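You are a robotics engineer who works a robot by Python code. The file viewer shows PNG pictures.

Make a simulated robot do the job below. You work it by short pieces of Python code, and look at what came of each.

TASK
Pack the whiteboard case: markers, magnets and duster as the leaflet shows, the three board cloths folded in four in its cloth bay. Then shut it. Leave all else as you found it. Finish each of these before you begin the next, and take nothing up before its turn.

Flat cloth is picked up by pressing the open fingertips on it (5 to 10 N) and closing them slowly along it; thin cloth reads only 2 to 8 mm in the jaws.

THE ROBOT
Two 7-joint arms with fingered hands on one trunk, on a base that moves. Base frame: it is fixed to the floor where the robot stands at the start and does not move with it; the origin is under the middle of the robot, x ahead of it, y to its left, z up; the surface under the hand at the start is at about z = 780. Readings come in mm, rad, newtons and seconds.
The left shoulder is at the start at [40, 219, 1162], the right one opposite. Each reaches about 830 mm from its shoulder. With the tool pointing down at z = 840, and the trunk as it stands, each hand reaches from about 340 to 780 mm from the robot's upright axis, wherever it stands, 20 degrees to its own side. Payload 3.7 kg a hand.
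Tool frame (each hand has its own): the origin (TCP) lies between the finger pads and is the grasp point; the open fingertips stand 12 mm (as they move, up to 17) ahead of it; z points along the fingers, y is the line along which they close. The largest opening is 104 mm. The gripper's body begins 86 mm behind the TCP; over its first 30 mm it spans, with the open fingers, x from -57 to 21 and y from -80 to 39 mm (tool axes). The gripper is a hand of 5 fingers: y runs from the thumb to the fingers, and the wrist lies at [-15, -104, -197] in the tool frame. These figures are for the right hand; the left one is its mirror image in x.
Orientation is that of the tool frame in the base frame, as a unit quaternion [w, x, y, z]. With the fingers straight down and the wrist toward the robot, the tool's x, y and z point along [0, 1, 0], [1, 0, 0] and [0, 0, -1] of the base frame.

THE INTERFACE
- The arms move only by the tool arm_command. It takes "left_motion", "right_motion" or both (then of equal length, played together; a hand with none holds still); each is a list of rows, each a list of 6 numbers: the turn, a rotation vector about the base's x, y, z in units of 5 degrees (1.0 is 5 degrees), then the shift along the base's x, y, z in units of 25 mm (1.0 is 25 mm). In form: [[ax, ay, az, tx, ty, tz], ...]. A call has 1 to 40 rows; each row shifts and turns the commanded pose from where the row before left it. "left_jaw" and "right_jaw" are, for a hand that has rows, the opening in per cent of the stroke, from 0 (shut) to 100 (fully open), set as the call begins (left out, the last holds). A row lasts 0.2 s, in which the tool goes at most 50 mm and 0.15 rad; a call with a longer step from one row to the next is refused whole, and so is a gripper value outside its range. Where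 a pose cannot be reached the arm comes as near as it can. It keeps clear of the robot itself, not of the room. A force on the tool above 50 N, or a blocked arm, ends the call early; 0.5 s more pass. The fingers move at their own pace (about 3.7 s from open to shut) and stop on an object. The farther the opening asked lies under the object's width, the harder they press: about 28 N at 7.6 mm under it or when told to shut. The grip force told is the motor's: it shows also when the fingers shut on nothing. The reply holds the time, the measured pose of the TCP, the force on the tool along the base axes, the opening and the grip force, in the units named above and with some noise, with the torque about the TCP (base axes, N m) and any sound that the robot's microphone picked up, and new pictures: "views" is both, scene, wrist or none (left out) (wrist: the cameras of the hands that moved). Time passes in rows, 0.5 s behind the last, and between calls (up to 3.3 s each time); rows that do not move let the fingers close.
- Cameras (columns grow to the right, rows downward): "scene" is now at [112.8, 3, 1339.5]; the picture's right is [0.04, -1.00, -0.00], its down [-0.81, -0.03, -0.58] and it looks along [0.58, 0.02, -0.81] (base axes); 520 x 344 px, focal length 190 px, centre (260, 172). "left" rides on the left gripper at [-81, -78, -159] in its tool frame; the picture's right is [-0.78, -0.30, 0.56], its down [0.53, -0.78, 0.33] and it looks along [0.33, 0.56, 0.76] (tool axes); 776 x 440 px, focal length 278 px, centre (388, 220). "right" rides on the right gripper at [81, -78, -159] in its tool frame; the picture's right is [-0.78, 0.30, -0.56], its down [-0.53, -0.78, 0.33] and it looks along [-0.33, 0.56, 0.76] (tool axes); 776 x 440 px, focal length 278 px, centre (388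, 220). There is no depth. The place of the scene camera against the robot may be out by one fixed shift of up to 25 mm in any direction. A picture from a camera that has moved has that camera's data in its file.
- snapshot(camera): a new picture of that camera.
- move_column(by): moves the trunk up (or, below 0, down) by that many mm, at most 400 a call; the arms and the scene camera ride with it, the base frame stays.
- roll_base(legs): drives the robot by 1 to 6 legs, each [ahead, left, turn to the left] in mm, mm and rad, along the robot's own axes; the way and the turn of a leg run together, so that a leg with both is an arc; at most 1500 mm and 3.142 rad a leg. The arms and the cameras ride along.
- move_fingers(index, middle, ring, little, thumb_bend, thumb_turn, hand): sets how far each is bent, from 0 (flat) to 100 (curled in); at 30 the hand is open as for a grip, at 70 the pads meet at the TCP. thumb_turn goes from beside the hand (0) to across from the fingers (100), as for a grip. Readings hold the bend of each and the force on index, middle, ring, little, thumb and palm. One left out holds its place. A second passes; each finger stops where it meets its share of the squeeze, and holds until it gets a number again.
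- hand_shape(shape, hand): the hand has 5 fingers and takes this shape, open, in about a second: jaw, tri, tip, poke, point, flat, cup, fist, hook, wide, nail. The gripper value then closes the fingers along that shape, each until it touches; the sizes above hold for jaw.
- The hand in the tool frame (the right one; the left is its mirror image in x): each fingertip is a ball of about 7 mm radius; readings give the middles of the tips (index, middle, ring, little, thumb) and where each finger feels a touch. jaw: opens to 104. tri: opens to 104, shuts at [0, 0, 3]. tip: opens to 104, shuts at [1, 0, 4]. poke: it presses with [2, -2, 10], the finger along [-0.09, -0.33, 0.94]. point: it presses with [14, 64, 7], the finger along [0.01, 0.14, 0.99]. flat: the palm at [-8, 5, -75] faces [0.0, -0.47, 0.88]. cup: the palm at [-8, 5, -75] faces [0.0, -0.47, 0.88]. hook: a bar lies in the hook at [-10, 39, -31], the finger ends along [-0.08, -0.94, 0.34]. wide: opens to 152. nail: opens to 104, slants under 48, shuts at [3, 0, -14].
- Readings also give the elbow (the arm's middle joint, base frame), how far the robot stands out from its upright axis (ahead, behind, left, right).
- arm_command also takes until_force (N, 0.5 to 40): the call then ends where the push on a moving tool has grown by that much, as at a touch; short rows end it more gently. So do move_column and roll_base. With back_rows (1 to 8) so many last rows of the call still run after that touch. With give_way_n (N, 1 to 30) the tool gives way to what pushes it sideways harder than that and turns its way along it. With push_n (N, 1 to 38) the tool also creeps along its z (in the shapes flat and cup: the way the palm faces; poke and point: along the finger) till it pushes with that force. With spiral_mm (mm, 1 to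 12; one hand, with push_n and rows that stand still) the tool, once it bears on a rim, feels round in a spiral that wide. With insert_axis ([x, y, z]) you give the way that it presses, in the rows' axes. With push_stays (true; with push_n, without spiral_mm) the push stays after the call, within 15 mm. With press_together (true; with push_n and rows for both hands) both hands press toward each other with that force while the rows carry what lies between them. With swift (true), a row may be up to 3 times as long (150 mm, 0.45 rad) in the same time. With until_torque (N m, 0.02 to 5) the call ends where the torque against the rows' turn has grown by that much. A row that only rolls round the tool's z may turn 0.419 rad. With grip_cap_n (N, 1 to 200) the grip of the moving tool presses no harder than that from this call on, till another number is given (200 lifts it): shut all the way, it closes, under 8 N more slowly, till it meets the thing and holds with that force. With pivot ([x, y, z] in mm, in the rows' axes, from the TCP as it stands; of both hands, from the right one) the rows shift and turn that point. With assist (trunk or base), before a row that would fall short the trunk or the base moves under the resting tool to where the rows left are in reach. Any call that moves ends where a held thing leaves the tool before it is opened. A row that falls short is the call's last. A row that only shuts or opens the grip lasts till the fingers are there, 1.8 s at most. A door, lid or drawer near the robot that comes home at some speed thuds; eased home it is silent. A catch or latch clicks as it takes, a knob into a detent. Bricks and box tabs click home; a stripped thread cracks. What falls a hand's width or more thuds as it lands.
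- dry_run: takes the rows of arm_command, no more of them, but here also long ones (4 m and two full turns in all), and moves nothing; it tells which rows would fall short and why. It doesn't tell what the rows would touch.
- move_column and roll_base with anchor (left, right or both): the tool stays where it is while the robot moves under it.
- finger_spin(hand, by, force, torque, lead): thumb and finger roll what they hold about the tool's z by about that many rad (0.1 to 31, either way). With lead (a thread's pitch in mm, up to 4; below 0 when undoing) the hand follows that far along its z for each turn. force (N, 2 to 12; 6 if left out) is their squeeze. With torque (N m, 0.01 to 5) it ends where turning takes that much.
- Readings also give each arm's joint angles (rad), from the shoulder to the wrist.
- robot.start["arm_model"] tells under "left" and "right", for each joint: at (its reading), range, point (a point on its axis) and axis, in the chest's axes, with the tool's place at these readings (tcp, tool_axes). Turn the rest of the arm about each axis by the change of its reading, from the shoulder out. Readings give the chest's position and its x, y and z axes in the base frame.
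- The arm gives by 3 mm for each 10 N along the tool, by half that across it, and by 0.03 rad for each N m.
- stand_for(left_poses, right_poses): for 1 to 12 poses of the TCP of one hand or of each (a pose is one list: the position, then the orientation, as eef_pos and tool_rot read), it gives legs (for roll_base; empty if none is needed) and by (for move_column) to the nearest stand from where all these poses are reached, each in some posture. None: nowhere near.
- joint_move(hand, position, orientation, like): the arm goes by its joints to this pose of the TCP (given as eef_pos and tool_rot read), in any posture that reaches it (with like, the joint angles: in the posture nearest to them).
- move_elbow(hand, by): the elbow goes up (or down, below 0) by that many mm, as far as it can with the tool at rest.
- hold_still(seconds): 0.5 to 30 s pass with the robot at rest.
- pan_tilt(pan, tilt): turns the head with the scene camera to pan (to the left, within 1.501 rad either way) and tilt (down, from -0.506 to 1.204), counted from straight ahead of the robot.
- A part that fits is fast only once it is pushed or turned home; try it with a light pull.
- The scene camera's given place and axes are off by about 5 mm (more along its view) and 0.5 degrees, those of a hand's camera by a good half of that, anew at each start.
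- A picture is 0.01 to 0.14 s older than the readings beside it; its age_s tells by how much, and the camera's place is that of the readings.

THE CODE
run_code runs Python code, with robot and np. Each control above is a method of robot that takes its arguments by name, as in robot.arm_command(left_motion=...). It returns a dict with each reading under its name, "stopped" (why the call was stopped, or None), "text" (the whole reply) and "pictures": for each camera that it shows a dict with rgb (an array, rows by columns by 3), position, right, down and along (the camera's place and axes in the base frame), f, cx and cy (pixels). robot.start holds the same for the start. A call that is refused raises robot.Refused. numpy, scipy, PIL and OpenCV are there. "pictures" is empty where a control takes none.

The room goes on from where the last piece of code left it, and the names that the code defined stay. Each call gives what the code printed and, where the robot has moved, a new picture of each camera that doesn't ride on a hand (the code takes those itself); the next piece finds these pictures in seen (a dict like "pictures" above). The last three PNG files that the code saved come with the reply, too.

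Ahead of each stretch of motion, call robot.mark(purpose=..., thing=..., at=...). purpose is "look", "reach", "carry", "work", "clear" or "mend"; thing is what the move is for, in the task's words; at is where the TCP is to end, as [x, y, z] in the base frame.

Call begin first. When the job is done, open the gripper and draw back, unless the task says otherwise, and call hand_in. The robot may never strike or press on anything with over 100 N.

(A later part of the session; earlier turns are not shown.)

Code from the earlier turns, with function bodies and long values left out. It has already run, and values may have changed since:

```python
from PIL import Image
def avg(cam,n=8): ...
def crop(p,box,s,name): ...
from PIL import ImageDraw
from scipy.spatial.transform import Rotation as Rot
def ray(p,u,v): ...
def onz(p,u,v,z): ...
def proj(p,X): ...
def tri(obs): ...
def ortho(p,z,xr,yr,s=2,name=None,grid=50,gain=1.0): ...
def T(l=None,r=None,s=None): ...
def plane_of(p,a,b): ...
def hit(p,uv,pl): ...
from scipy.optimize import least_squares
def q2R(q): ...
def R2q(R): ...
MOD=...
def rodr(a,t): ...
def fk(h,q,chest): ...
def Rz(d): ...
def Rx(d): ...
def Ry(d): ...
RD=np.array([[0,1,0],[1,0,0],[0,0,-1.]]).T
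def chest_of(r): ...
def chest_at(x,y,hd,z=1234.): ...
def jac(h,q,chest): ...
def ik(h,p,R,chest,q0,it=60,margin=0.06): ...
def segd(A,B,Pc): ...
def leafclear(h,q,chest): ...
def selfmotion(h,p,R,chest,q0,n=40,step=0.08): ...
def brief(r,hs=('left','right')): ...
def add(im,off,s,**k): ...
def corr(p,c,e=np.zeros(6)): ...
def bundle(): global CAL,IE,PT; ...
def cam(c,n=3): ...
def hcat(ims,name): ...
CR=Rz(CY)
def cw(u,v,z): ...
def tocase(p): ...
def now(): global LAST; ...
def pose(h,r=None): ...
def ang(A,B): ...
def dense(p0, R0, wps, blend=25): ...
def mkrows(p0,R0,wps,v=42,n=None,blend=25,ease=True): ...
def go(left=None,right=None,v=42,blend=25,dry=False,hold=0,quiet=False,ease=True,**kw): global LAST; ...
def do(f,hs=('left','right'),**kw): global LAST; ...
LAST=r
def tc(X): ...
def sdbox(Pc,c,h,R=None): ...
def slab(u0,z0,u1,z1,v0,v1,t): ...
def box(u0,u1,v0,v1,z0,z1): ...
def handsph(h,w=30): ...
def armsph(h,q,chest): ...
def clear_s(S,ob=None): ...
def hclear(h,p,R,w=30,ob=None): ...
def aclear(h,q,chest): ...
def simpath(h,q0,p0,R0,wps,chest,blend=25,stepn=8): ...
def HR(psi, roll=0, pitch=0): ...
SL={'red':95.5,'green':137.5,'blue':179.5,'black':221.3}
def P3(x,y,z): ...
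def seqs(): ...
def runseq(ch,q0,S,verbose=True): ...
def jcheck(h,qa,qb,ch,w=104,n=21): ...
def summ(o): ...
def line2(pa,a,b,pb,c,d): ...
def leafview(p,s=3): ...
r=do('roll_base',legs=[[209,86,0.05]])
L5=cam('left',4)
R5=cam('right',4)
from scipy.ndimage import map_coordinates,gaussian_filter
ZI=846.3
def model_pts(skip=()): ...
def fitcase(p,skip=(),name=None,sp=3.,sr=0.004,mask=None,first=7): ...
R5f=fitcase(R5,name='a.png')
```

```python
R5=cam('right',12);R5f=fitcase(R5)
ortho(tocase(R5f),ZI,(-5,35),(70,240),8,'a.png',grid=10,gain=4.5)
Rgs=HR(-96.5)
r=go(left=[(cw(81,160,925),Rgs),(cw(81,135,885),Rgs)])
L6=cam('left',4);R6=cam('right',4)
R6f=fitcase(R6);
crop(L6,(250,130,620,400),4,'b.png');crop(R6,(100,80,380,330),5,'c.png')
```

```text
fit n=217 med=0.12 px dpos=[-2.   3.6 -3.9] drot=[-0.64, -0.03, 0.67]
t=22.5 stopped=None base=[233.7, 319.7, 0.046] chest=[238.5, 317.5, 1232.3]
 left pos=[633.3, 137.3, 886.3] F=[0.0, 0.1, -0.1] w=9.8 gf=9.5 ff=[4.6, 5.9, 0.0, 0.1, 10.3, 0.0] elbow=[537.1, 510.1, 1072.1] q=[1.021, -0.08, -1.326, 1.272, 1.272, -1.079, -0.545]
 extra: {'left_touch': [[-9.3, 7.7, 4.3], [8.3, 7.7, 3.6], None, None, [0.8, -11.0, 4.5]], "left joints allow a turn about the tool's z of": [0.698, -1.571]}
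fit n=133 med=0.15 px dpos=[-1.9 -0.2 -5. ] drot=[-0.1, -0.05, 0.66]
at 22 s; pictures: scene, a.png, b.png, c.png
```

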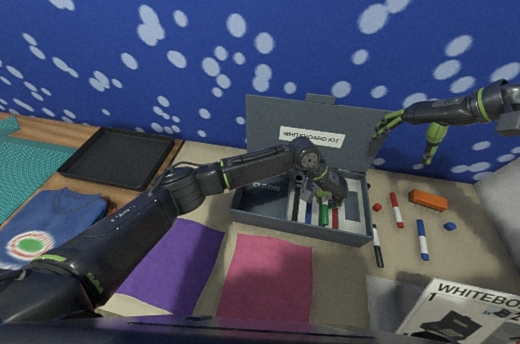

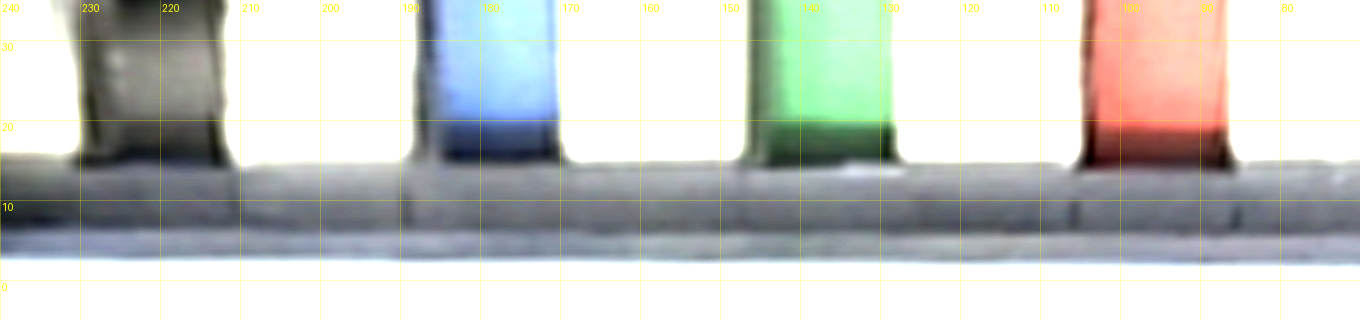

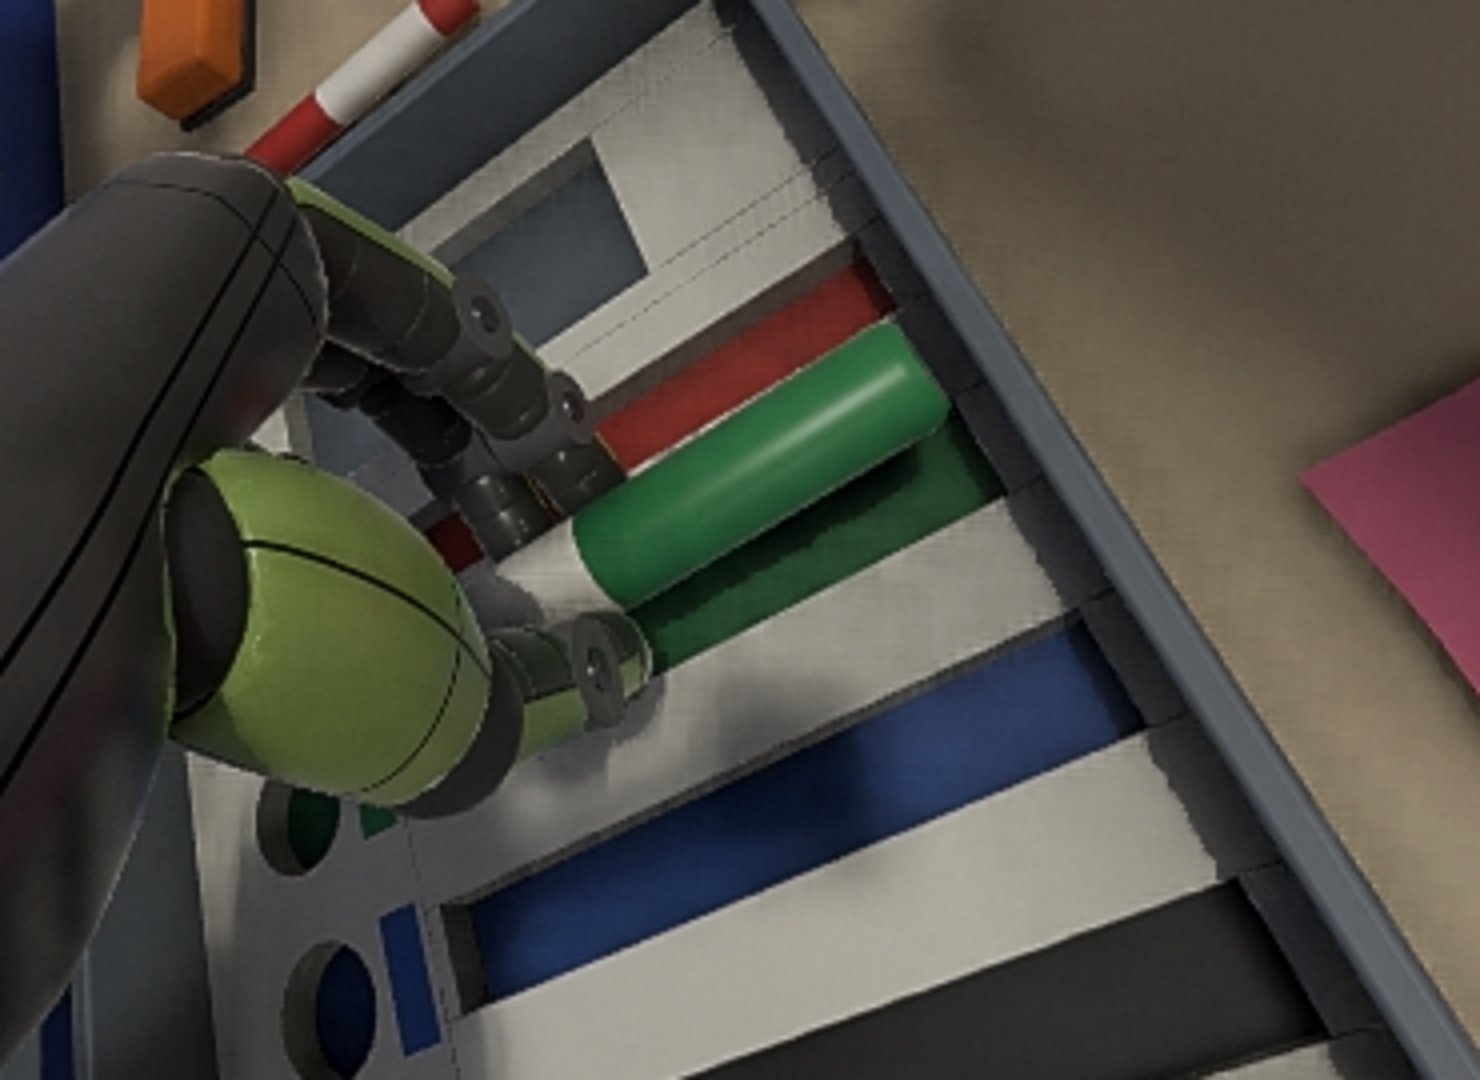

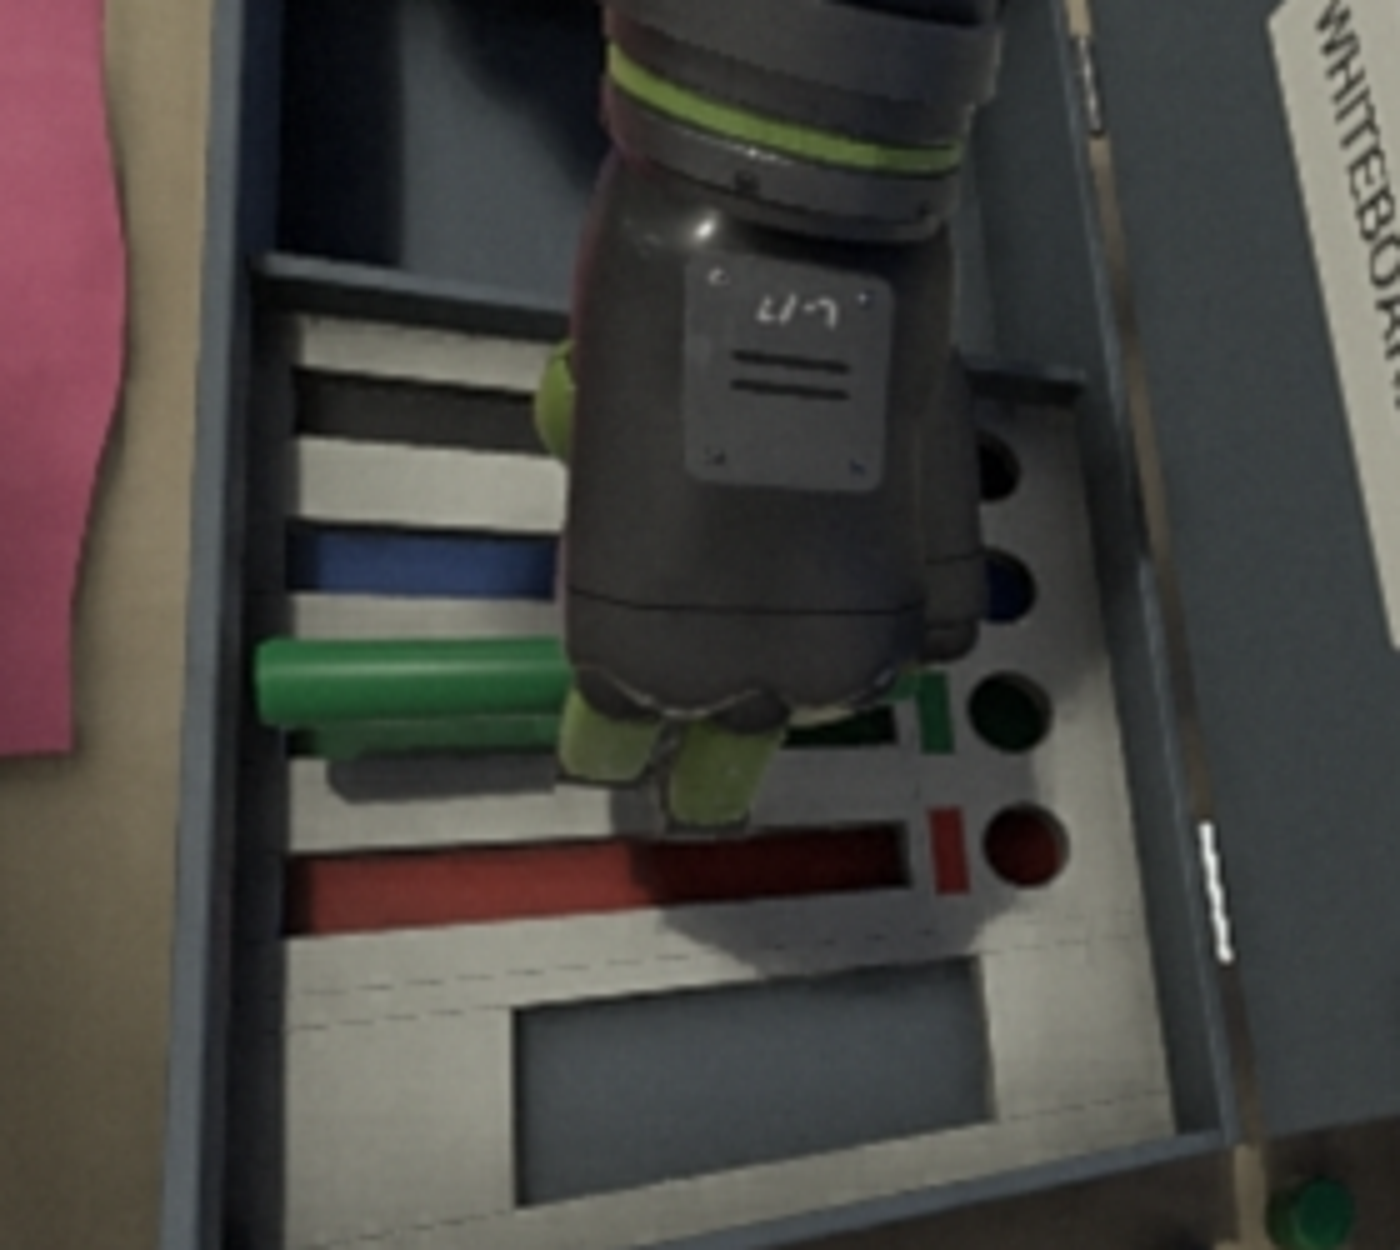

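```python
L6f=fitcase(L6,name='c.png')
zc=886.3-3.5+(L6f['position'][2]-L6f['p0'][2]);print(zc)
hcat([ortho(tocase(p),zc,(0,100),(115,160),10,grid=5,gain=1.6) for p in(L6f,R6f)]+[ortho(tocase(L6f),ZI,(0,100),(145,195),10,grid=5,gain=2)],'a.png')
print(tc(pose('left')[0]),np.degrees(Rot.from_matrix(pose('left')[1]@Rgs.T).as_rotvec()))
```

```text
fit n=111 med=0.13 px dpos=[-0.5 -0.7 -0.6] drot=[0.04, 0.08, 0.57]
882.1672972533561
[ 79.5 135.2 886.3] [-0.  -0.3  0.1]
at 22 s; pictures: c.png, a.png
```

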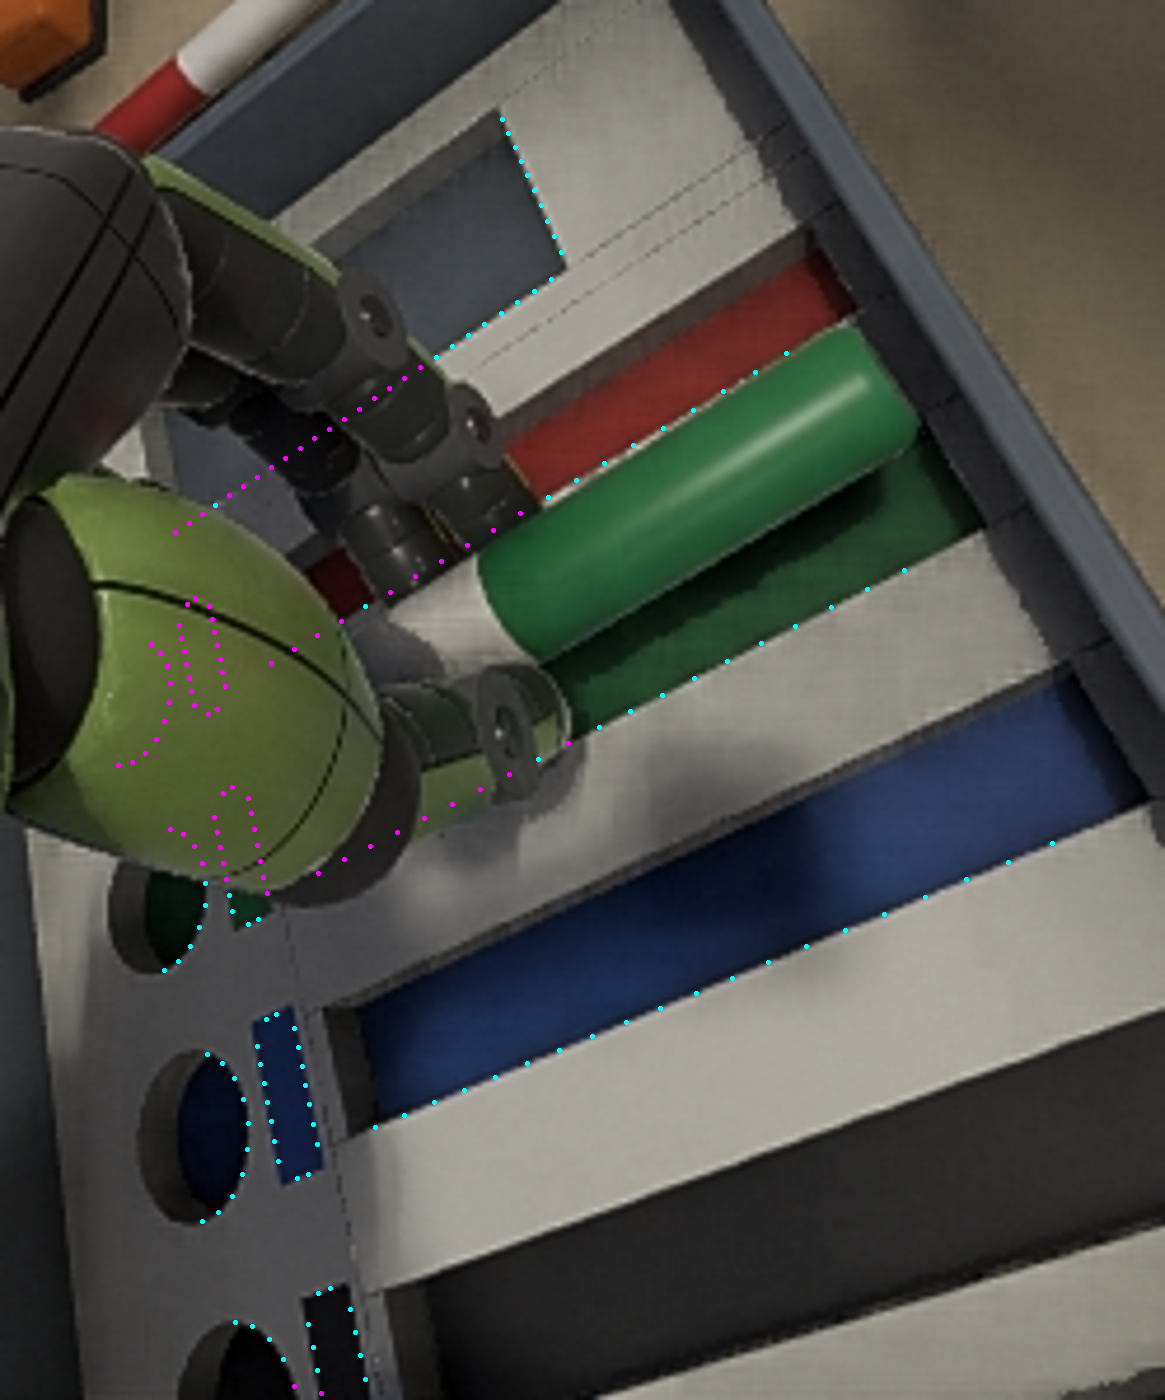

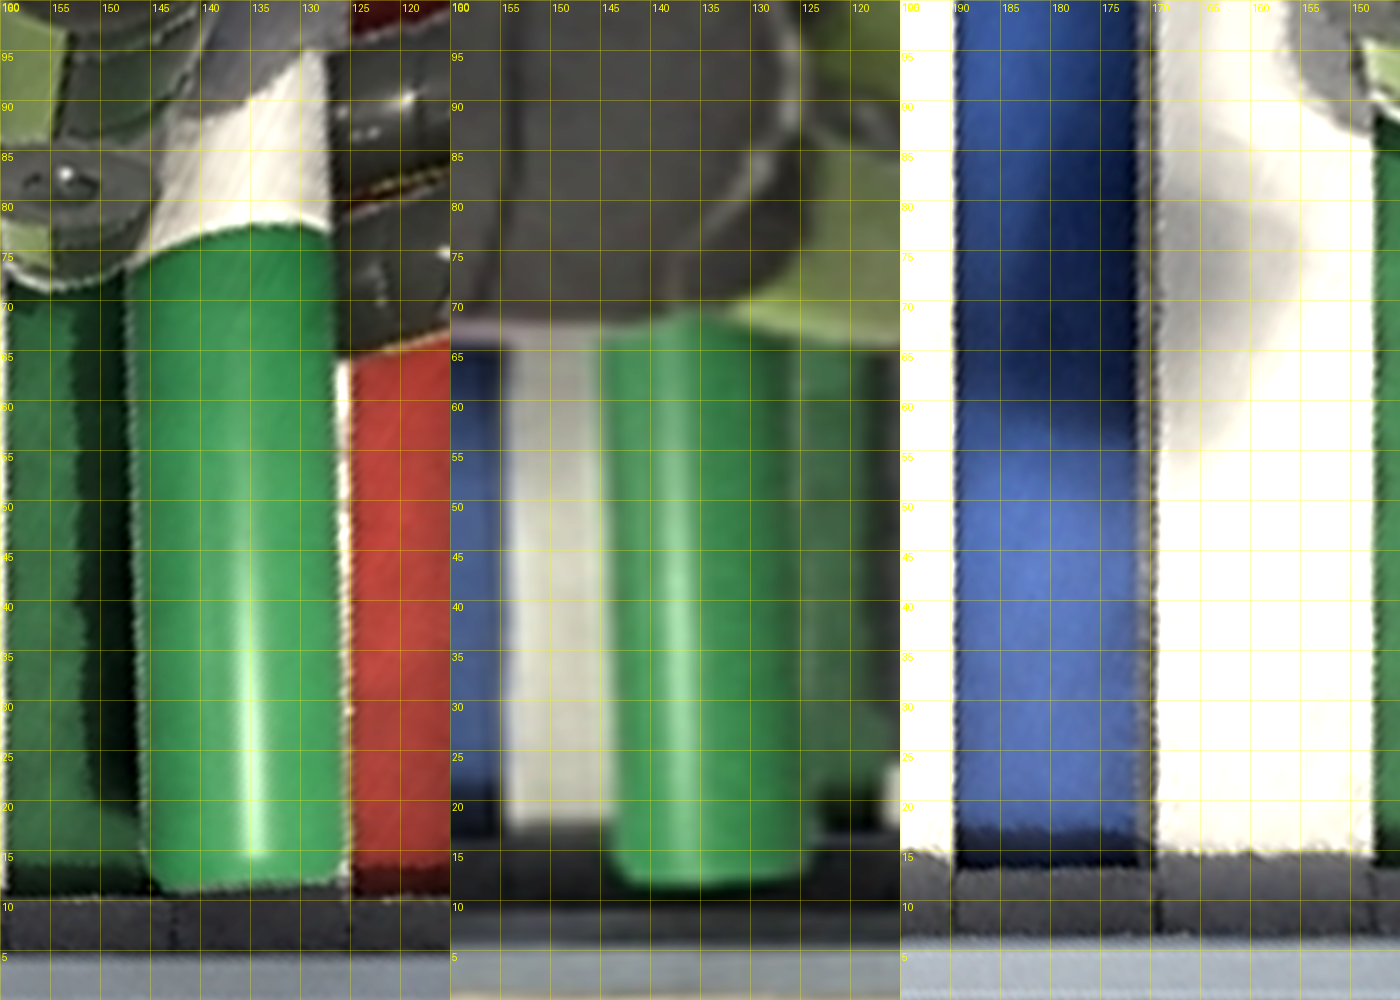

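```python
p,R=pose('left');Rt=Rz(-1.7)@R;pt=p+CR@np.array([2.5,0.8,0]);pt[2]=865
r=go(left=[(pt,Rt)],v=12,quiet=True);p2,R2_=pose('left');print('err',CR.T@(p2-pt),np.degrees(Rot.from_matrix(R2_@Rt.T).as_rotvec()))
L7=cam('left',3);L7f=fitcase(L7)
zc=p2[2]-4.5+(L7f['position'][2]-L7f['p0'][2])
ortho(tocase(L7f),zc,(0,100),(115,160),10,'a.png',grid=5,gain=1.8)
```

```text
err [ 0.8 -0.6  0.3] [ 0.3  0.2 -0. ]
fit n=122 med=0.12 px dpos=[ 0.8 -1.   0.4] drot=[0.14, 0.41, 0.53]
at 24 s; pictures: scene, a.png
```

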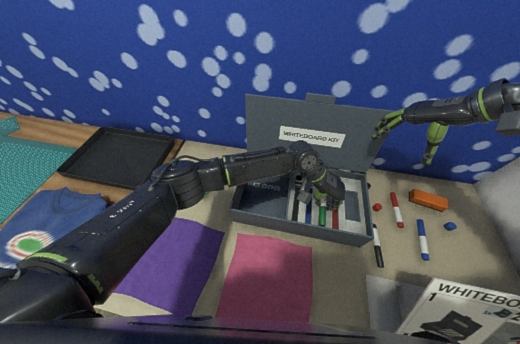

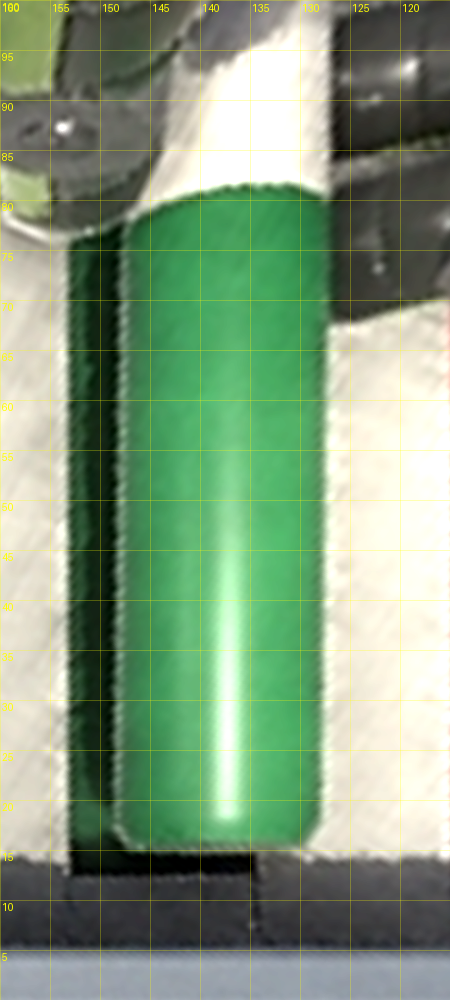

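```python
def rel(h,d,n=2,rv=(0,0,0),hold=0,quiet=False,**kw):
    global LAST
    rows=[list(np.r_[np.array(rv,float)/5/n,np.array(d,float)/25/n])]*n+[[0]*6]*hold
    LAST=robot.arm_command(**{h+'_motion':[[float(x) for x in r_] for r_ in rows]},**kw)
    if not quiet:brief(LAST,(h,))
    return LAST
r=rel('left',CR@np.array([-1.2,-0.5,-7.5]),n=3,until_force=3)
print(tc(pose('left')[0]))
r=rel('left',[0,0,0],n=1,left_jaw=25)
crop(cam('left',3),(250,130,620,400),4,'a.png');crop(cam('right',3),(100,80,380,330),4,'b.png')
```

```text
t=24.9 stopped=stopped in row 3 (left hand): the force on the tool changed by as much as was asked; the commanded pose now lies on the row's line, as far along as the tool got base=[233.7, 319.7, 0.046] chest=[238.4, 317.6, 1232.8]
 left pos=[635.9, 137.2, 861.2] F=[0.4, 0.4, 1.3] w=9.8 gf=10.2 ff=[4.3, 6.4, 0.1, 0.0, 11.9, 0.1] elbow=[547.1, 508.0, 1091.1] q=[1.098, -0.086, -1.497, 1.19, 1.44, -0.941, -0.613]
 extra: {'left_touch': [[-7.9, 6.8, 4.6], [7.4, 6.9, 4.3], None, None, [1.2, -12.6, 4.2]], "left joints allow a turn about the tool's z of": [0.698, -1.745], 'stopped in row 3 (left hand)': "the force on the tool changed by as much as was asked; the commanded pose now lies on the row's line, as far along as the tool got"}
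[ 82.1 135.4 861.2]
t=26.2 stopped=None base=[233.7, 319.7, 0.046] chest=[238.5, 317.6, 1232.8]
 left pos=[635.9, 137.2, 860.8] F=[0.2, 0.3, 0.1] w=27.6 gf=0.0 ff=[0.0, 0.1, 0.0, 0.1, 0.1, 0.1] elbow=[547.1, 508.0, 1091.1] q=[1.096, -0.084, -1.497, 1.19, 1.44, -0.941, -0.614]
 extra: {'left_mean force': [0.11, 0.04, 0.72], 'right_mean force': [0.28, -0.29, -0.2], "left joints allow a turn about the tool's z of": [0.698, -1.745]}
at 26 s; pictures: scene, a.png, b.png
```

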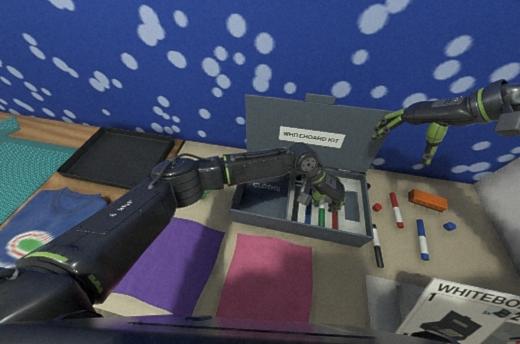

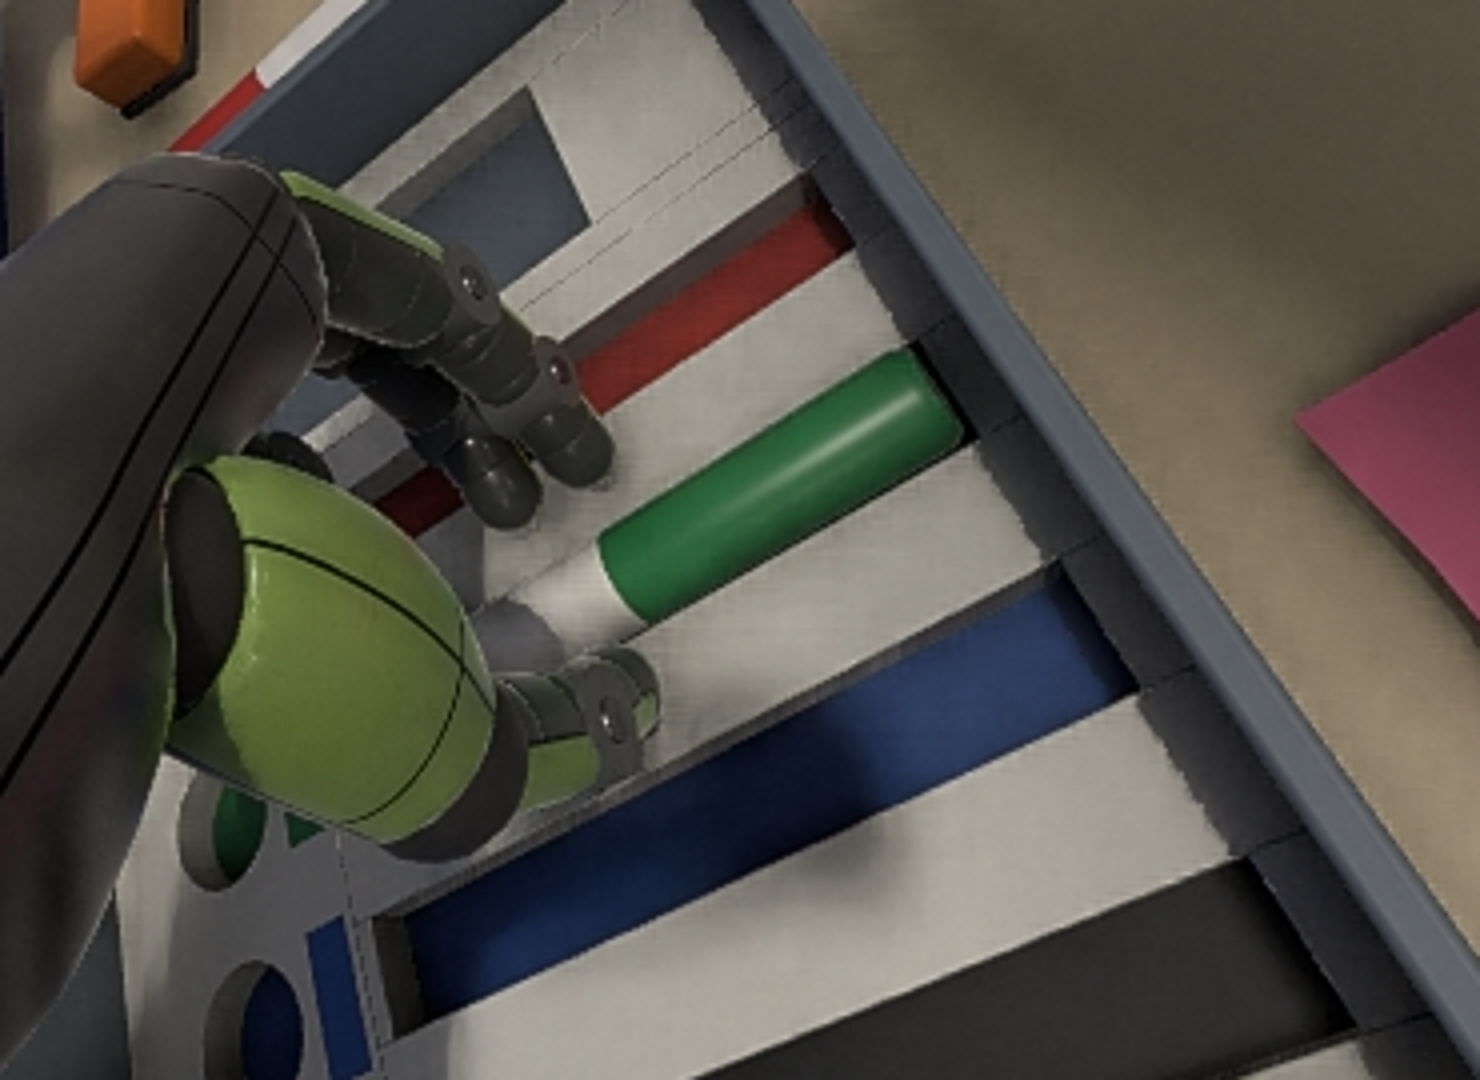

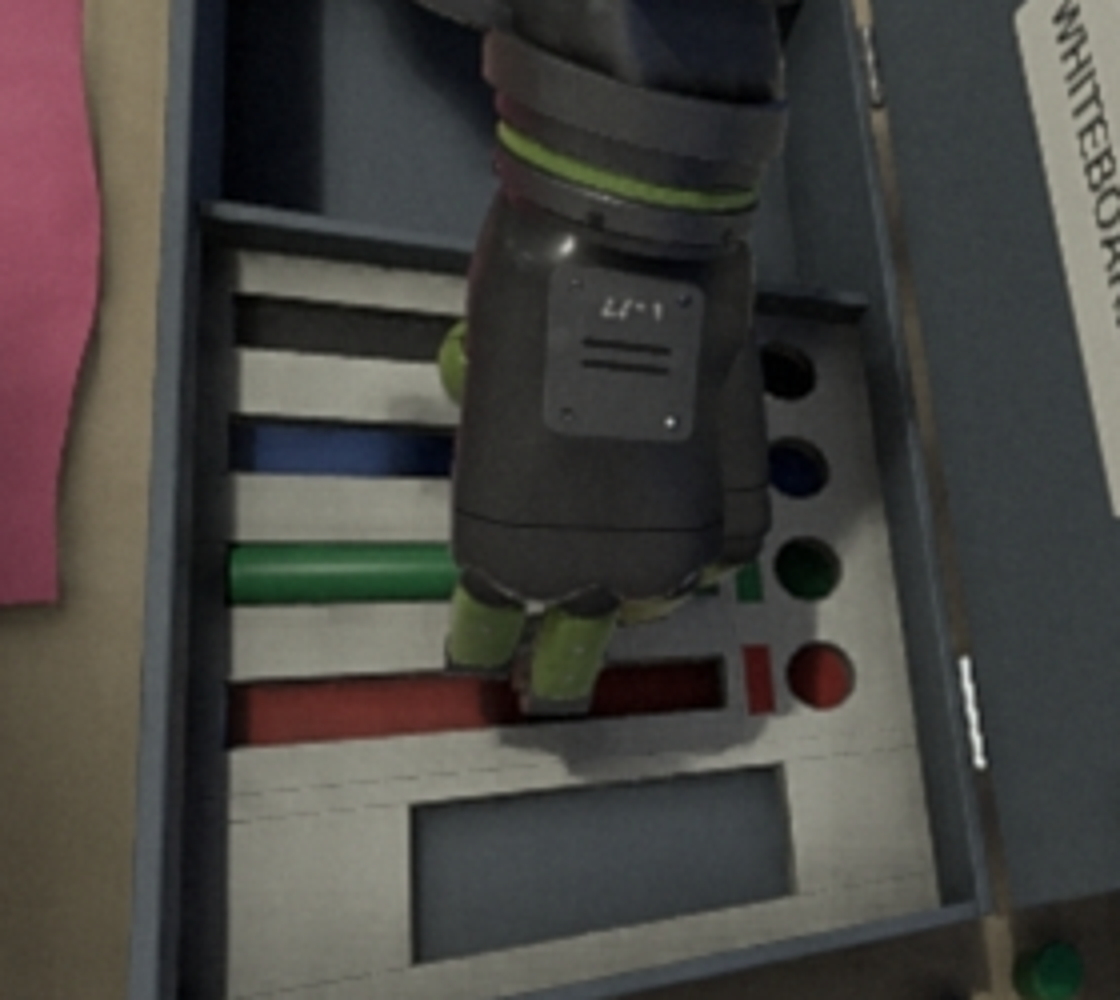

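```python
def plan(h,wps,w=40,blend=25,show=False,q0=None,start=None):
    ch=chest_of(LAST);q=np.array(LAST[h+'_joint angles']) if q0 is None else q0
    p0,R0=pose(h) if start is None else start
    Q,ok=simpath(h,q,p0,R0,wps,ch,blend=blend,stepn=10)
    ac=[aclear(h,x,ch) for x in Q];hc=[hclear(h,*fk(h,x,ch)[:2],w) for x in Q]
    lim=np.minimum(Q-MOD[h]['rng'][:,0],MOD[h]['rng'][:,1]-Q)
    print(h,'fail',sum(not o for o in ok),'arm',min(ac),'hand',min(hc),'@%d/%d'%(int(np.argmin([c[0] for c in hc])),len(hc)),'lim %.2f j%d'%(lim.min(),lim.min(0).argmin()+1),'jump %.2f'%np.abs(np.diff(Q,axis=0)).max(),'min|q6| %.2f'%np.abs(Q[:,5]).min(),'q',Q[-1].round(2).tolist(),'elbow',fk(h,Q[-1],ch)[2][3].round())
    if show:
        for x,a,b in list(zip(Q,ac,hc))[::show]:print('   ',fk(h,x,ch)[0].round(),x.round(2).tolist(),a,b)
    return Q[-1]
pl_,Rl_=pose('left')
WL=[(pl_+[0,0,60],Rl_),(cw(90,300,965),HR(-85)),(cw(100,440,980),HR(-65))]
plan('left',WL)
Rk=HR(86.2,5,-5)
WR=[(P3(545,-45,960),HR(80,3,-3)),(P3(528,-42,900),Rk)]
q1=plan('right',WR)
q2=plan('right',[(P3(528,-38,794),Rk)],q0=q1,start=WR[-1],w=30,show=2)
```

```text
left fail 0 arm (94.3, 'lid', 17) hand (57.7, 'front', 14) @0/39 lim 0.31 j2 jump 0.03 min|q6| 0.94 q [1.21, 0.81, -1.29, 1.86, 1.47, -1.02, -0.21] elbow [ 473.  767. 1158.]
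right fail 0 arm (66.1, 'leaf', 13) hand (19.9, 'leaf', 24) @27/28 lim 0.54 j5 jump 0.06 min|q6| 1.03 q [0.97, 1.63, -1.51, 1.83, 2.32, -1.03, -1.66] elbow [ 303. -216. 1233.]
right fail 0 arm (15.9, 'leaf', 12) hand (6.0, 'rwall', 15) @11/12 lim 0.45 j5 jump 0.03 min|q6| 0.86 q [0.83, 1.43, -1.63, 1.61, 2.41, -0.86, -1.89] elbow [ 349. -207. 1187.]
    [528. -42. 900.] [0.97, 1.63, -1.51, 1.83, 2.32, -1.03, -1.66] (66.1, 'leaf', 13) (19.9, 'leaf', 24)
    [528. -41. 880.] [0.95, 1.6, -1.54, 1.8, 2.33, -0.99, -1.7] (55.1, 'leaf', 13) (13.2, 'leaf', 24)
    [528. -41. 860.] [0.92, 1.56, -1.57, 1.76, 2.34, -0.96, -1.74] (44.3, 'leaf', 13) (15.4, 'rwall', 15)
    [528. -40. 840.] [0.9, 1.52, -1.59, 1.72, 2.36, -0.92, -1.79] (34.8, 'leaf', 13) (7.7, 'front', 15)
    [528. -39. 820.] [0.87, 1.48, -1.61, 1.68, 2.38, -0.89, -1.83] (27.0, 'leaf', 13) (7.0, 'rwall', 15)
    [528. -38. 800.] [0.84, 1.44, -1.63, 1.63, 2.41, -0.87, -1.88] (18.4, 'leaf', 12) (6.2, 'front', 15)
at 26 s; pictures: none, as the robot has not moved
```

```python
for nm,(a,b),z in[('mid PIP',(705,828),912),('mid PIP',(705,828),922),('idx PIP',(600,785),915),('knuckle',(740,735),955),('ring',(830,722),935),('little side',(982,600),960),('idx side',(565,600),965)]:
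    X=tc(onz(R6f,100+a/5,80+b/5,z));print(nm,'tool x %.0f y %.0f z %.0f'%(X[0]-79.5,135-X[1],886-z))
res=[]
ch=chest_of(LAST)
for x in(520,535,550,565):
  for roll in(4,8,12):
    for pit in(-5,-10,-15):
        R=HR(86.2,roll,pit);p=P3(x,-39.8-(x-551.5)*0.066,794)
        Q,ok=simpath('right',LAST['right_joint angles'],*pose('right'),[(p+[10,-8,160],R),(p,R)],ch,stepn=30)
        res.append((x,roll,pit,aclear('right',Q[-1],ch),min(hclear('right',p+R@[0,0,-d],R,28) for d in(0,20,40,60,90,120))))
for x in sorted(res,key=lambda a:-min(a[3][0]-8,a[4][0]))[:10]:print(x)
```

```text
mid PIP tool x 10 y 46 z -26
mid PIP tool x 9 y 49 z -36
idx PIP tool x -9 y 36 z -29
knuckle tool x 11 y 39 z -69
ring tool x 33 y 30 z -49
little side tool x 61 y 10 z -74
idx side tool x -18 y 15 z -79
(550, 12, -10, (18.4, 'leaf', 11), (10.1, 'rwall', 15))
(550, 12, -15, (19.2, 'leaf', 10), (9.8, 'rwall', 15))
(565, 12, -5, (19.2, 'leaf', 11), (9.5, 'rwall', 15))
(535, 12, -15, (17.4, 'leaf', 11), (10.5, 'rwall', 15))
(565, 12, -10, (21.4, 'leaf', 10), (9.3, 'rwall', 15))
(565, 12, -15, (21.0, 'leaf', 10), (9.1, 'rwall', 15))
(520, 8, -15, (17.0, 'leaf', 11), (8.7, 'front', 15))
(550, 12, -5, (16.5, 'leaf', 11), (10.3, 'rwall', 15))
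(535, 8, -10, (19.1, 'leaf', 11), (8.2, 'rwall', 15))
(535, 8, -15, (20.5, 'leaf', 11), (8.0, 'rwall', 15))
at 26 s; pictures: none, as the robot has not moved
```

```python
_hs=handsph
def handsph(h,w=30):
    S=_hs('right',w);S[14,1]=24+w/4;S[15,1]=35+w/4;S[15,2]=-31
    if h=='left':S[:,0]*=-1
    return S
Rk=HR(86.2,11,-10);pk=P3(515,-38.5,795);pre=pk+Rk@[0,0,-85]
SM=selfmotion('right',pk,Rk,ch,q2,step=0.1,n=30)
for q in SM[::3]:print(q.round(2).tolist(),fk('right',q,ch)[2][3].round(),aclear('right',q,ch))
print([hclear('right',pk+Rk@[0,0,-d],Rk,28) for d in(0,20,40,60,90,120)])
```

```text
[1.43, 1.33, -2.4, 1.5, 2.8, -0.94, -2.16] [ 388. -199. 1205.] (32.9, 'leaf', 12)
[1.29, 1.36, -2.22, 1.5, 2.73, -0.96, -2.11] [ 378. -201. 1197.] (26.6, 'leaf', 12)
[1.11, 1.38, -2.0, 1.5, 2.66, -0.98, -2.06] [ 368. -203. 1190.] (20.2, 'leaf', 12)
[0.93, 1.39, -1.78, 1.5, 2.59, -1.0, -2.02] [ 360. -204. 1183.] (14.7, 'leaf', 12)
[0.74, 1.39, -1.55, 1.5, 2.54, -1.02, -1.99] [ 353. -205. 1176.] (9.6, 'leaf', 12)
[0.55, 1.39, -1.33, 1.5, 2.48, -1.04, -1.95] [ 346. -205. 1169.] (4.4, 'leaf', 12)
[0.37, 1.37, -1.11, 1.5, 2.43, -1.06, -1.92] [ 338. -204. 1161.] (-1.2, 'leaf', 12)
[0.19, 1.35, -0.88, 1.5, 2.36, -1.1, -1.88] [ 330. -203. 1152.] (-7.8, 'leaf', 12)
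[0.02, 1.31, -0.66, 1.5, 2.28, -1.14, -1.83] [ 319. -201. 1139.] (-17.1, 'leaf', 11)
[-0.12, 1.24, -0.44, 1.5, 2.18, -1.21, -1.78] [ 307. -196. 1121.] (-30.2, 'leaf', 11)
[-0.21, 1.15, -0.23, 1.5, 2.05, -1.3, -1.72] [ 292. -186. 1097.] (-40.3, 'leaf', 11)
[-0.25, 1.02, -0.05, 1.5, 1.9, -1.42, -1.66] [ 279. -170. 1066.] (-41.4, 'leaf', 11)
[-0.24, 0.88, 0.1, 1.5, 1.75, -1.57, -1.63] [ 270. -146. 1034.] (-45.6, 'leaf', 11)
[-0.2, 0.74, 0.24, 1.5, 1.59, -1.73, -1.61] [ 269. -117. 1003.] (-50.0, 'leaf', 11)
[(7.9, 'rwall', 15), (10.8, 'rwall', 15), (14.4, 'front', 15), (20.6, 'rwall', 15), (31.0, 'leaf', 24), (42.6, 'leaf', 24)]
at 26 s; pictures: none, as the robot has not moved
```

```python
qg=SM[2];pre=pk+Rk@[0,0,-105]
Q,ok=simpath('right',qg,pk,Rk,[(pre,Rk)],ch);qpre=Q[-1]
o=jcheck('right',np.array(LAST['right_joint angles']),qpre,ch,w=40);print(summ(o),[x[1] for x in o[::4]],qpre.round(2).tolist())
assert min(x[3][0] for x in o)>25 and min(x[4][0] for x in o)>25
robot.mark(purpose='clear',thing='green marker',at=cw(100,440,980).tolist())
r=go(left=WL)
robot.mark(purpose='reach',thing='black marker',at=pk.tolist())
r=do('hand_shape',(),shape='tri',hand='right')
o=jcheck('right',np.array(LAST['right_joint angles']),qpre,ch,w=104);print(summ(o))
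```

```text
arm (62.0, 'leaf', 13) hand (35.2, 'leaf', 24) [[692.0, 12.0, 1093.0], [664.0, -5.0, 1044.0], [633.0, -22.0, 1000.0], [600.0, -37.0, 961.0], [565.0, -50.0, 927.0], [531.0, -60.0, 896.0]] [1.63, 1.56, -2.2, 1.63, 2.48, -1.2, -1.8]
t=28.9 stopped=None base=[233.7, 319.7, 0.046] chest=[238.3, 319.2, 1231.2]
 left pos=[687.8, 438.1, 980.7] F=[0.0, 0.1, -0.1] w=26.9 gf=0.0 ff=[0.1, 0.0, 0.0, 0.0, 0.0, 0.0] elbow=[473.0, 772.0, 1163.0] q=[1.246, 0.826, -1.328, 1.876, 1.487, -0.991, -0.204]
 extra: {"left joints allow a turn about the tool's z of": [2.967, -2.793]}
t=29.8 stopped=None base=[233.7, 319.7, 0.046] chest=[238.2, 319.2, 1231.2]
arm (62.0, 'leaf', 13) hand (21.6, 'rwall', 19)
at 30 s; pictures: scene
```

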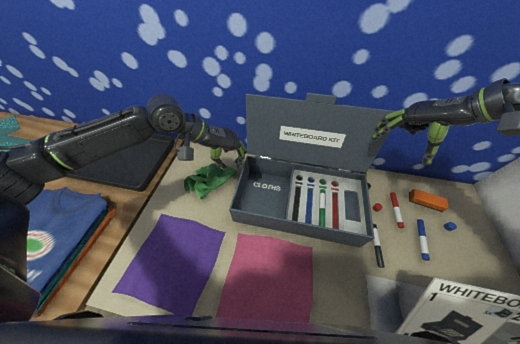

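```python
R8=cam('right',6);R8f=fitcase(R8,skip=('sgreen',));crop(R8,(60,100,420,440),4,'b.png')
W1=[(P3(610,-30,990),HR(72,6,-6))]
plan('right',W1,w=100)
r=go(right=W1,right_jaw=26,v=24,quiet=True)
o=jcheck('right',np.array(LAST['right_joint angles']),qpre,ch,w=40);print(summ(o))
assert min(x[3][0] for x in o)>25 and min(x[4][0] for x in o)>25
r=do('joint_move',('right',),hand='right',position=pre.tolist(),orientation=R2q(Rk),like=qpre.tolist())
print(r['right_fingertips'])
R9=cam('right',4);crop(R9,(0,0,776,440),2,'a.png')
ortho(R9,788,(470,640),(-80,30),6,'c.png',grid=10,gain=1.5)
```

```text
fit n=208 med=0.13 px dpos=[-1.8  1.2 -4.3] drot=[-0.38, -0.04, 0.7]
right fail 0 arm (101.6, 'leaf', 7) hand (66.6, 'lid', 19) @0/16 lim 0.61 j5 jump 0.06 min|q6| 1.12 q [1.08, 1.55, -1.25, 1.77, 2.26, -1.16, -1.18] elbow [ 327. -213. 1225.]
arm (62.0, 'leaf', 13) hand (35.2, 'leaf', 24)
t=34.3 stopped=None base=[233.7, 319.7, 0.046] chest=[237.7, 319.0, 1231.2]
 right pos=[531.0, -60.2, 897.3] F=[0.5, -0.5, 0.4] w=25.5 gf=0.0 ff=[0.0, 0.0, 0.0, 0.0, 0.0, 0.0] elbow=[318.1, -213.1, 1222.0] q=[0.829, 1.574, -1.384, 1.637, 2.471, -1.208, -1.791]
[[8.4, 20.5, 3.3], [-9.2, 19.5, 4.1], [-25.0, -6.7, -55.1], [-35.6, -7.3, -61.4], [0.3, -21.3, 3.3]]
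at 34 s; pictures: scene, b.png, a.png, c.png
```

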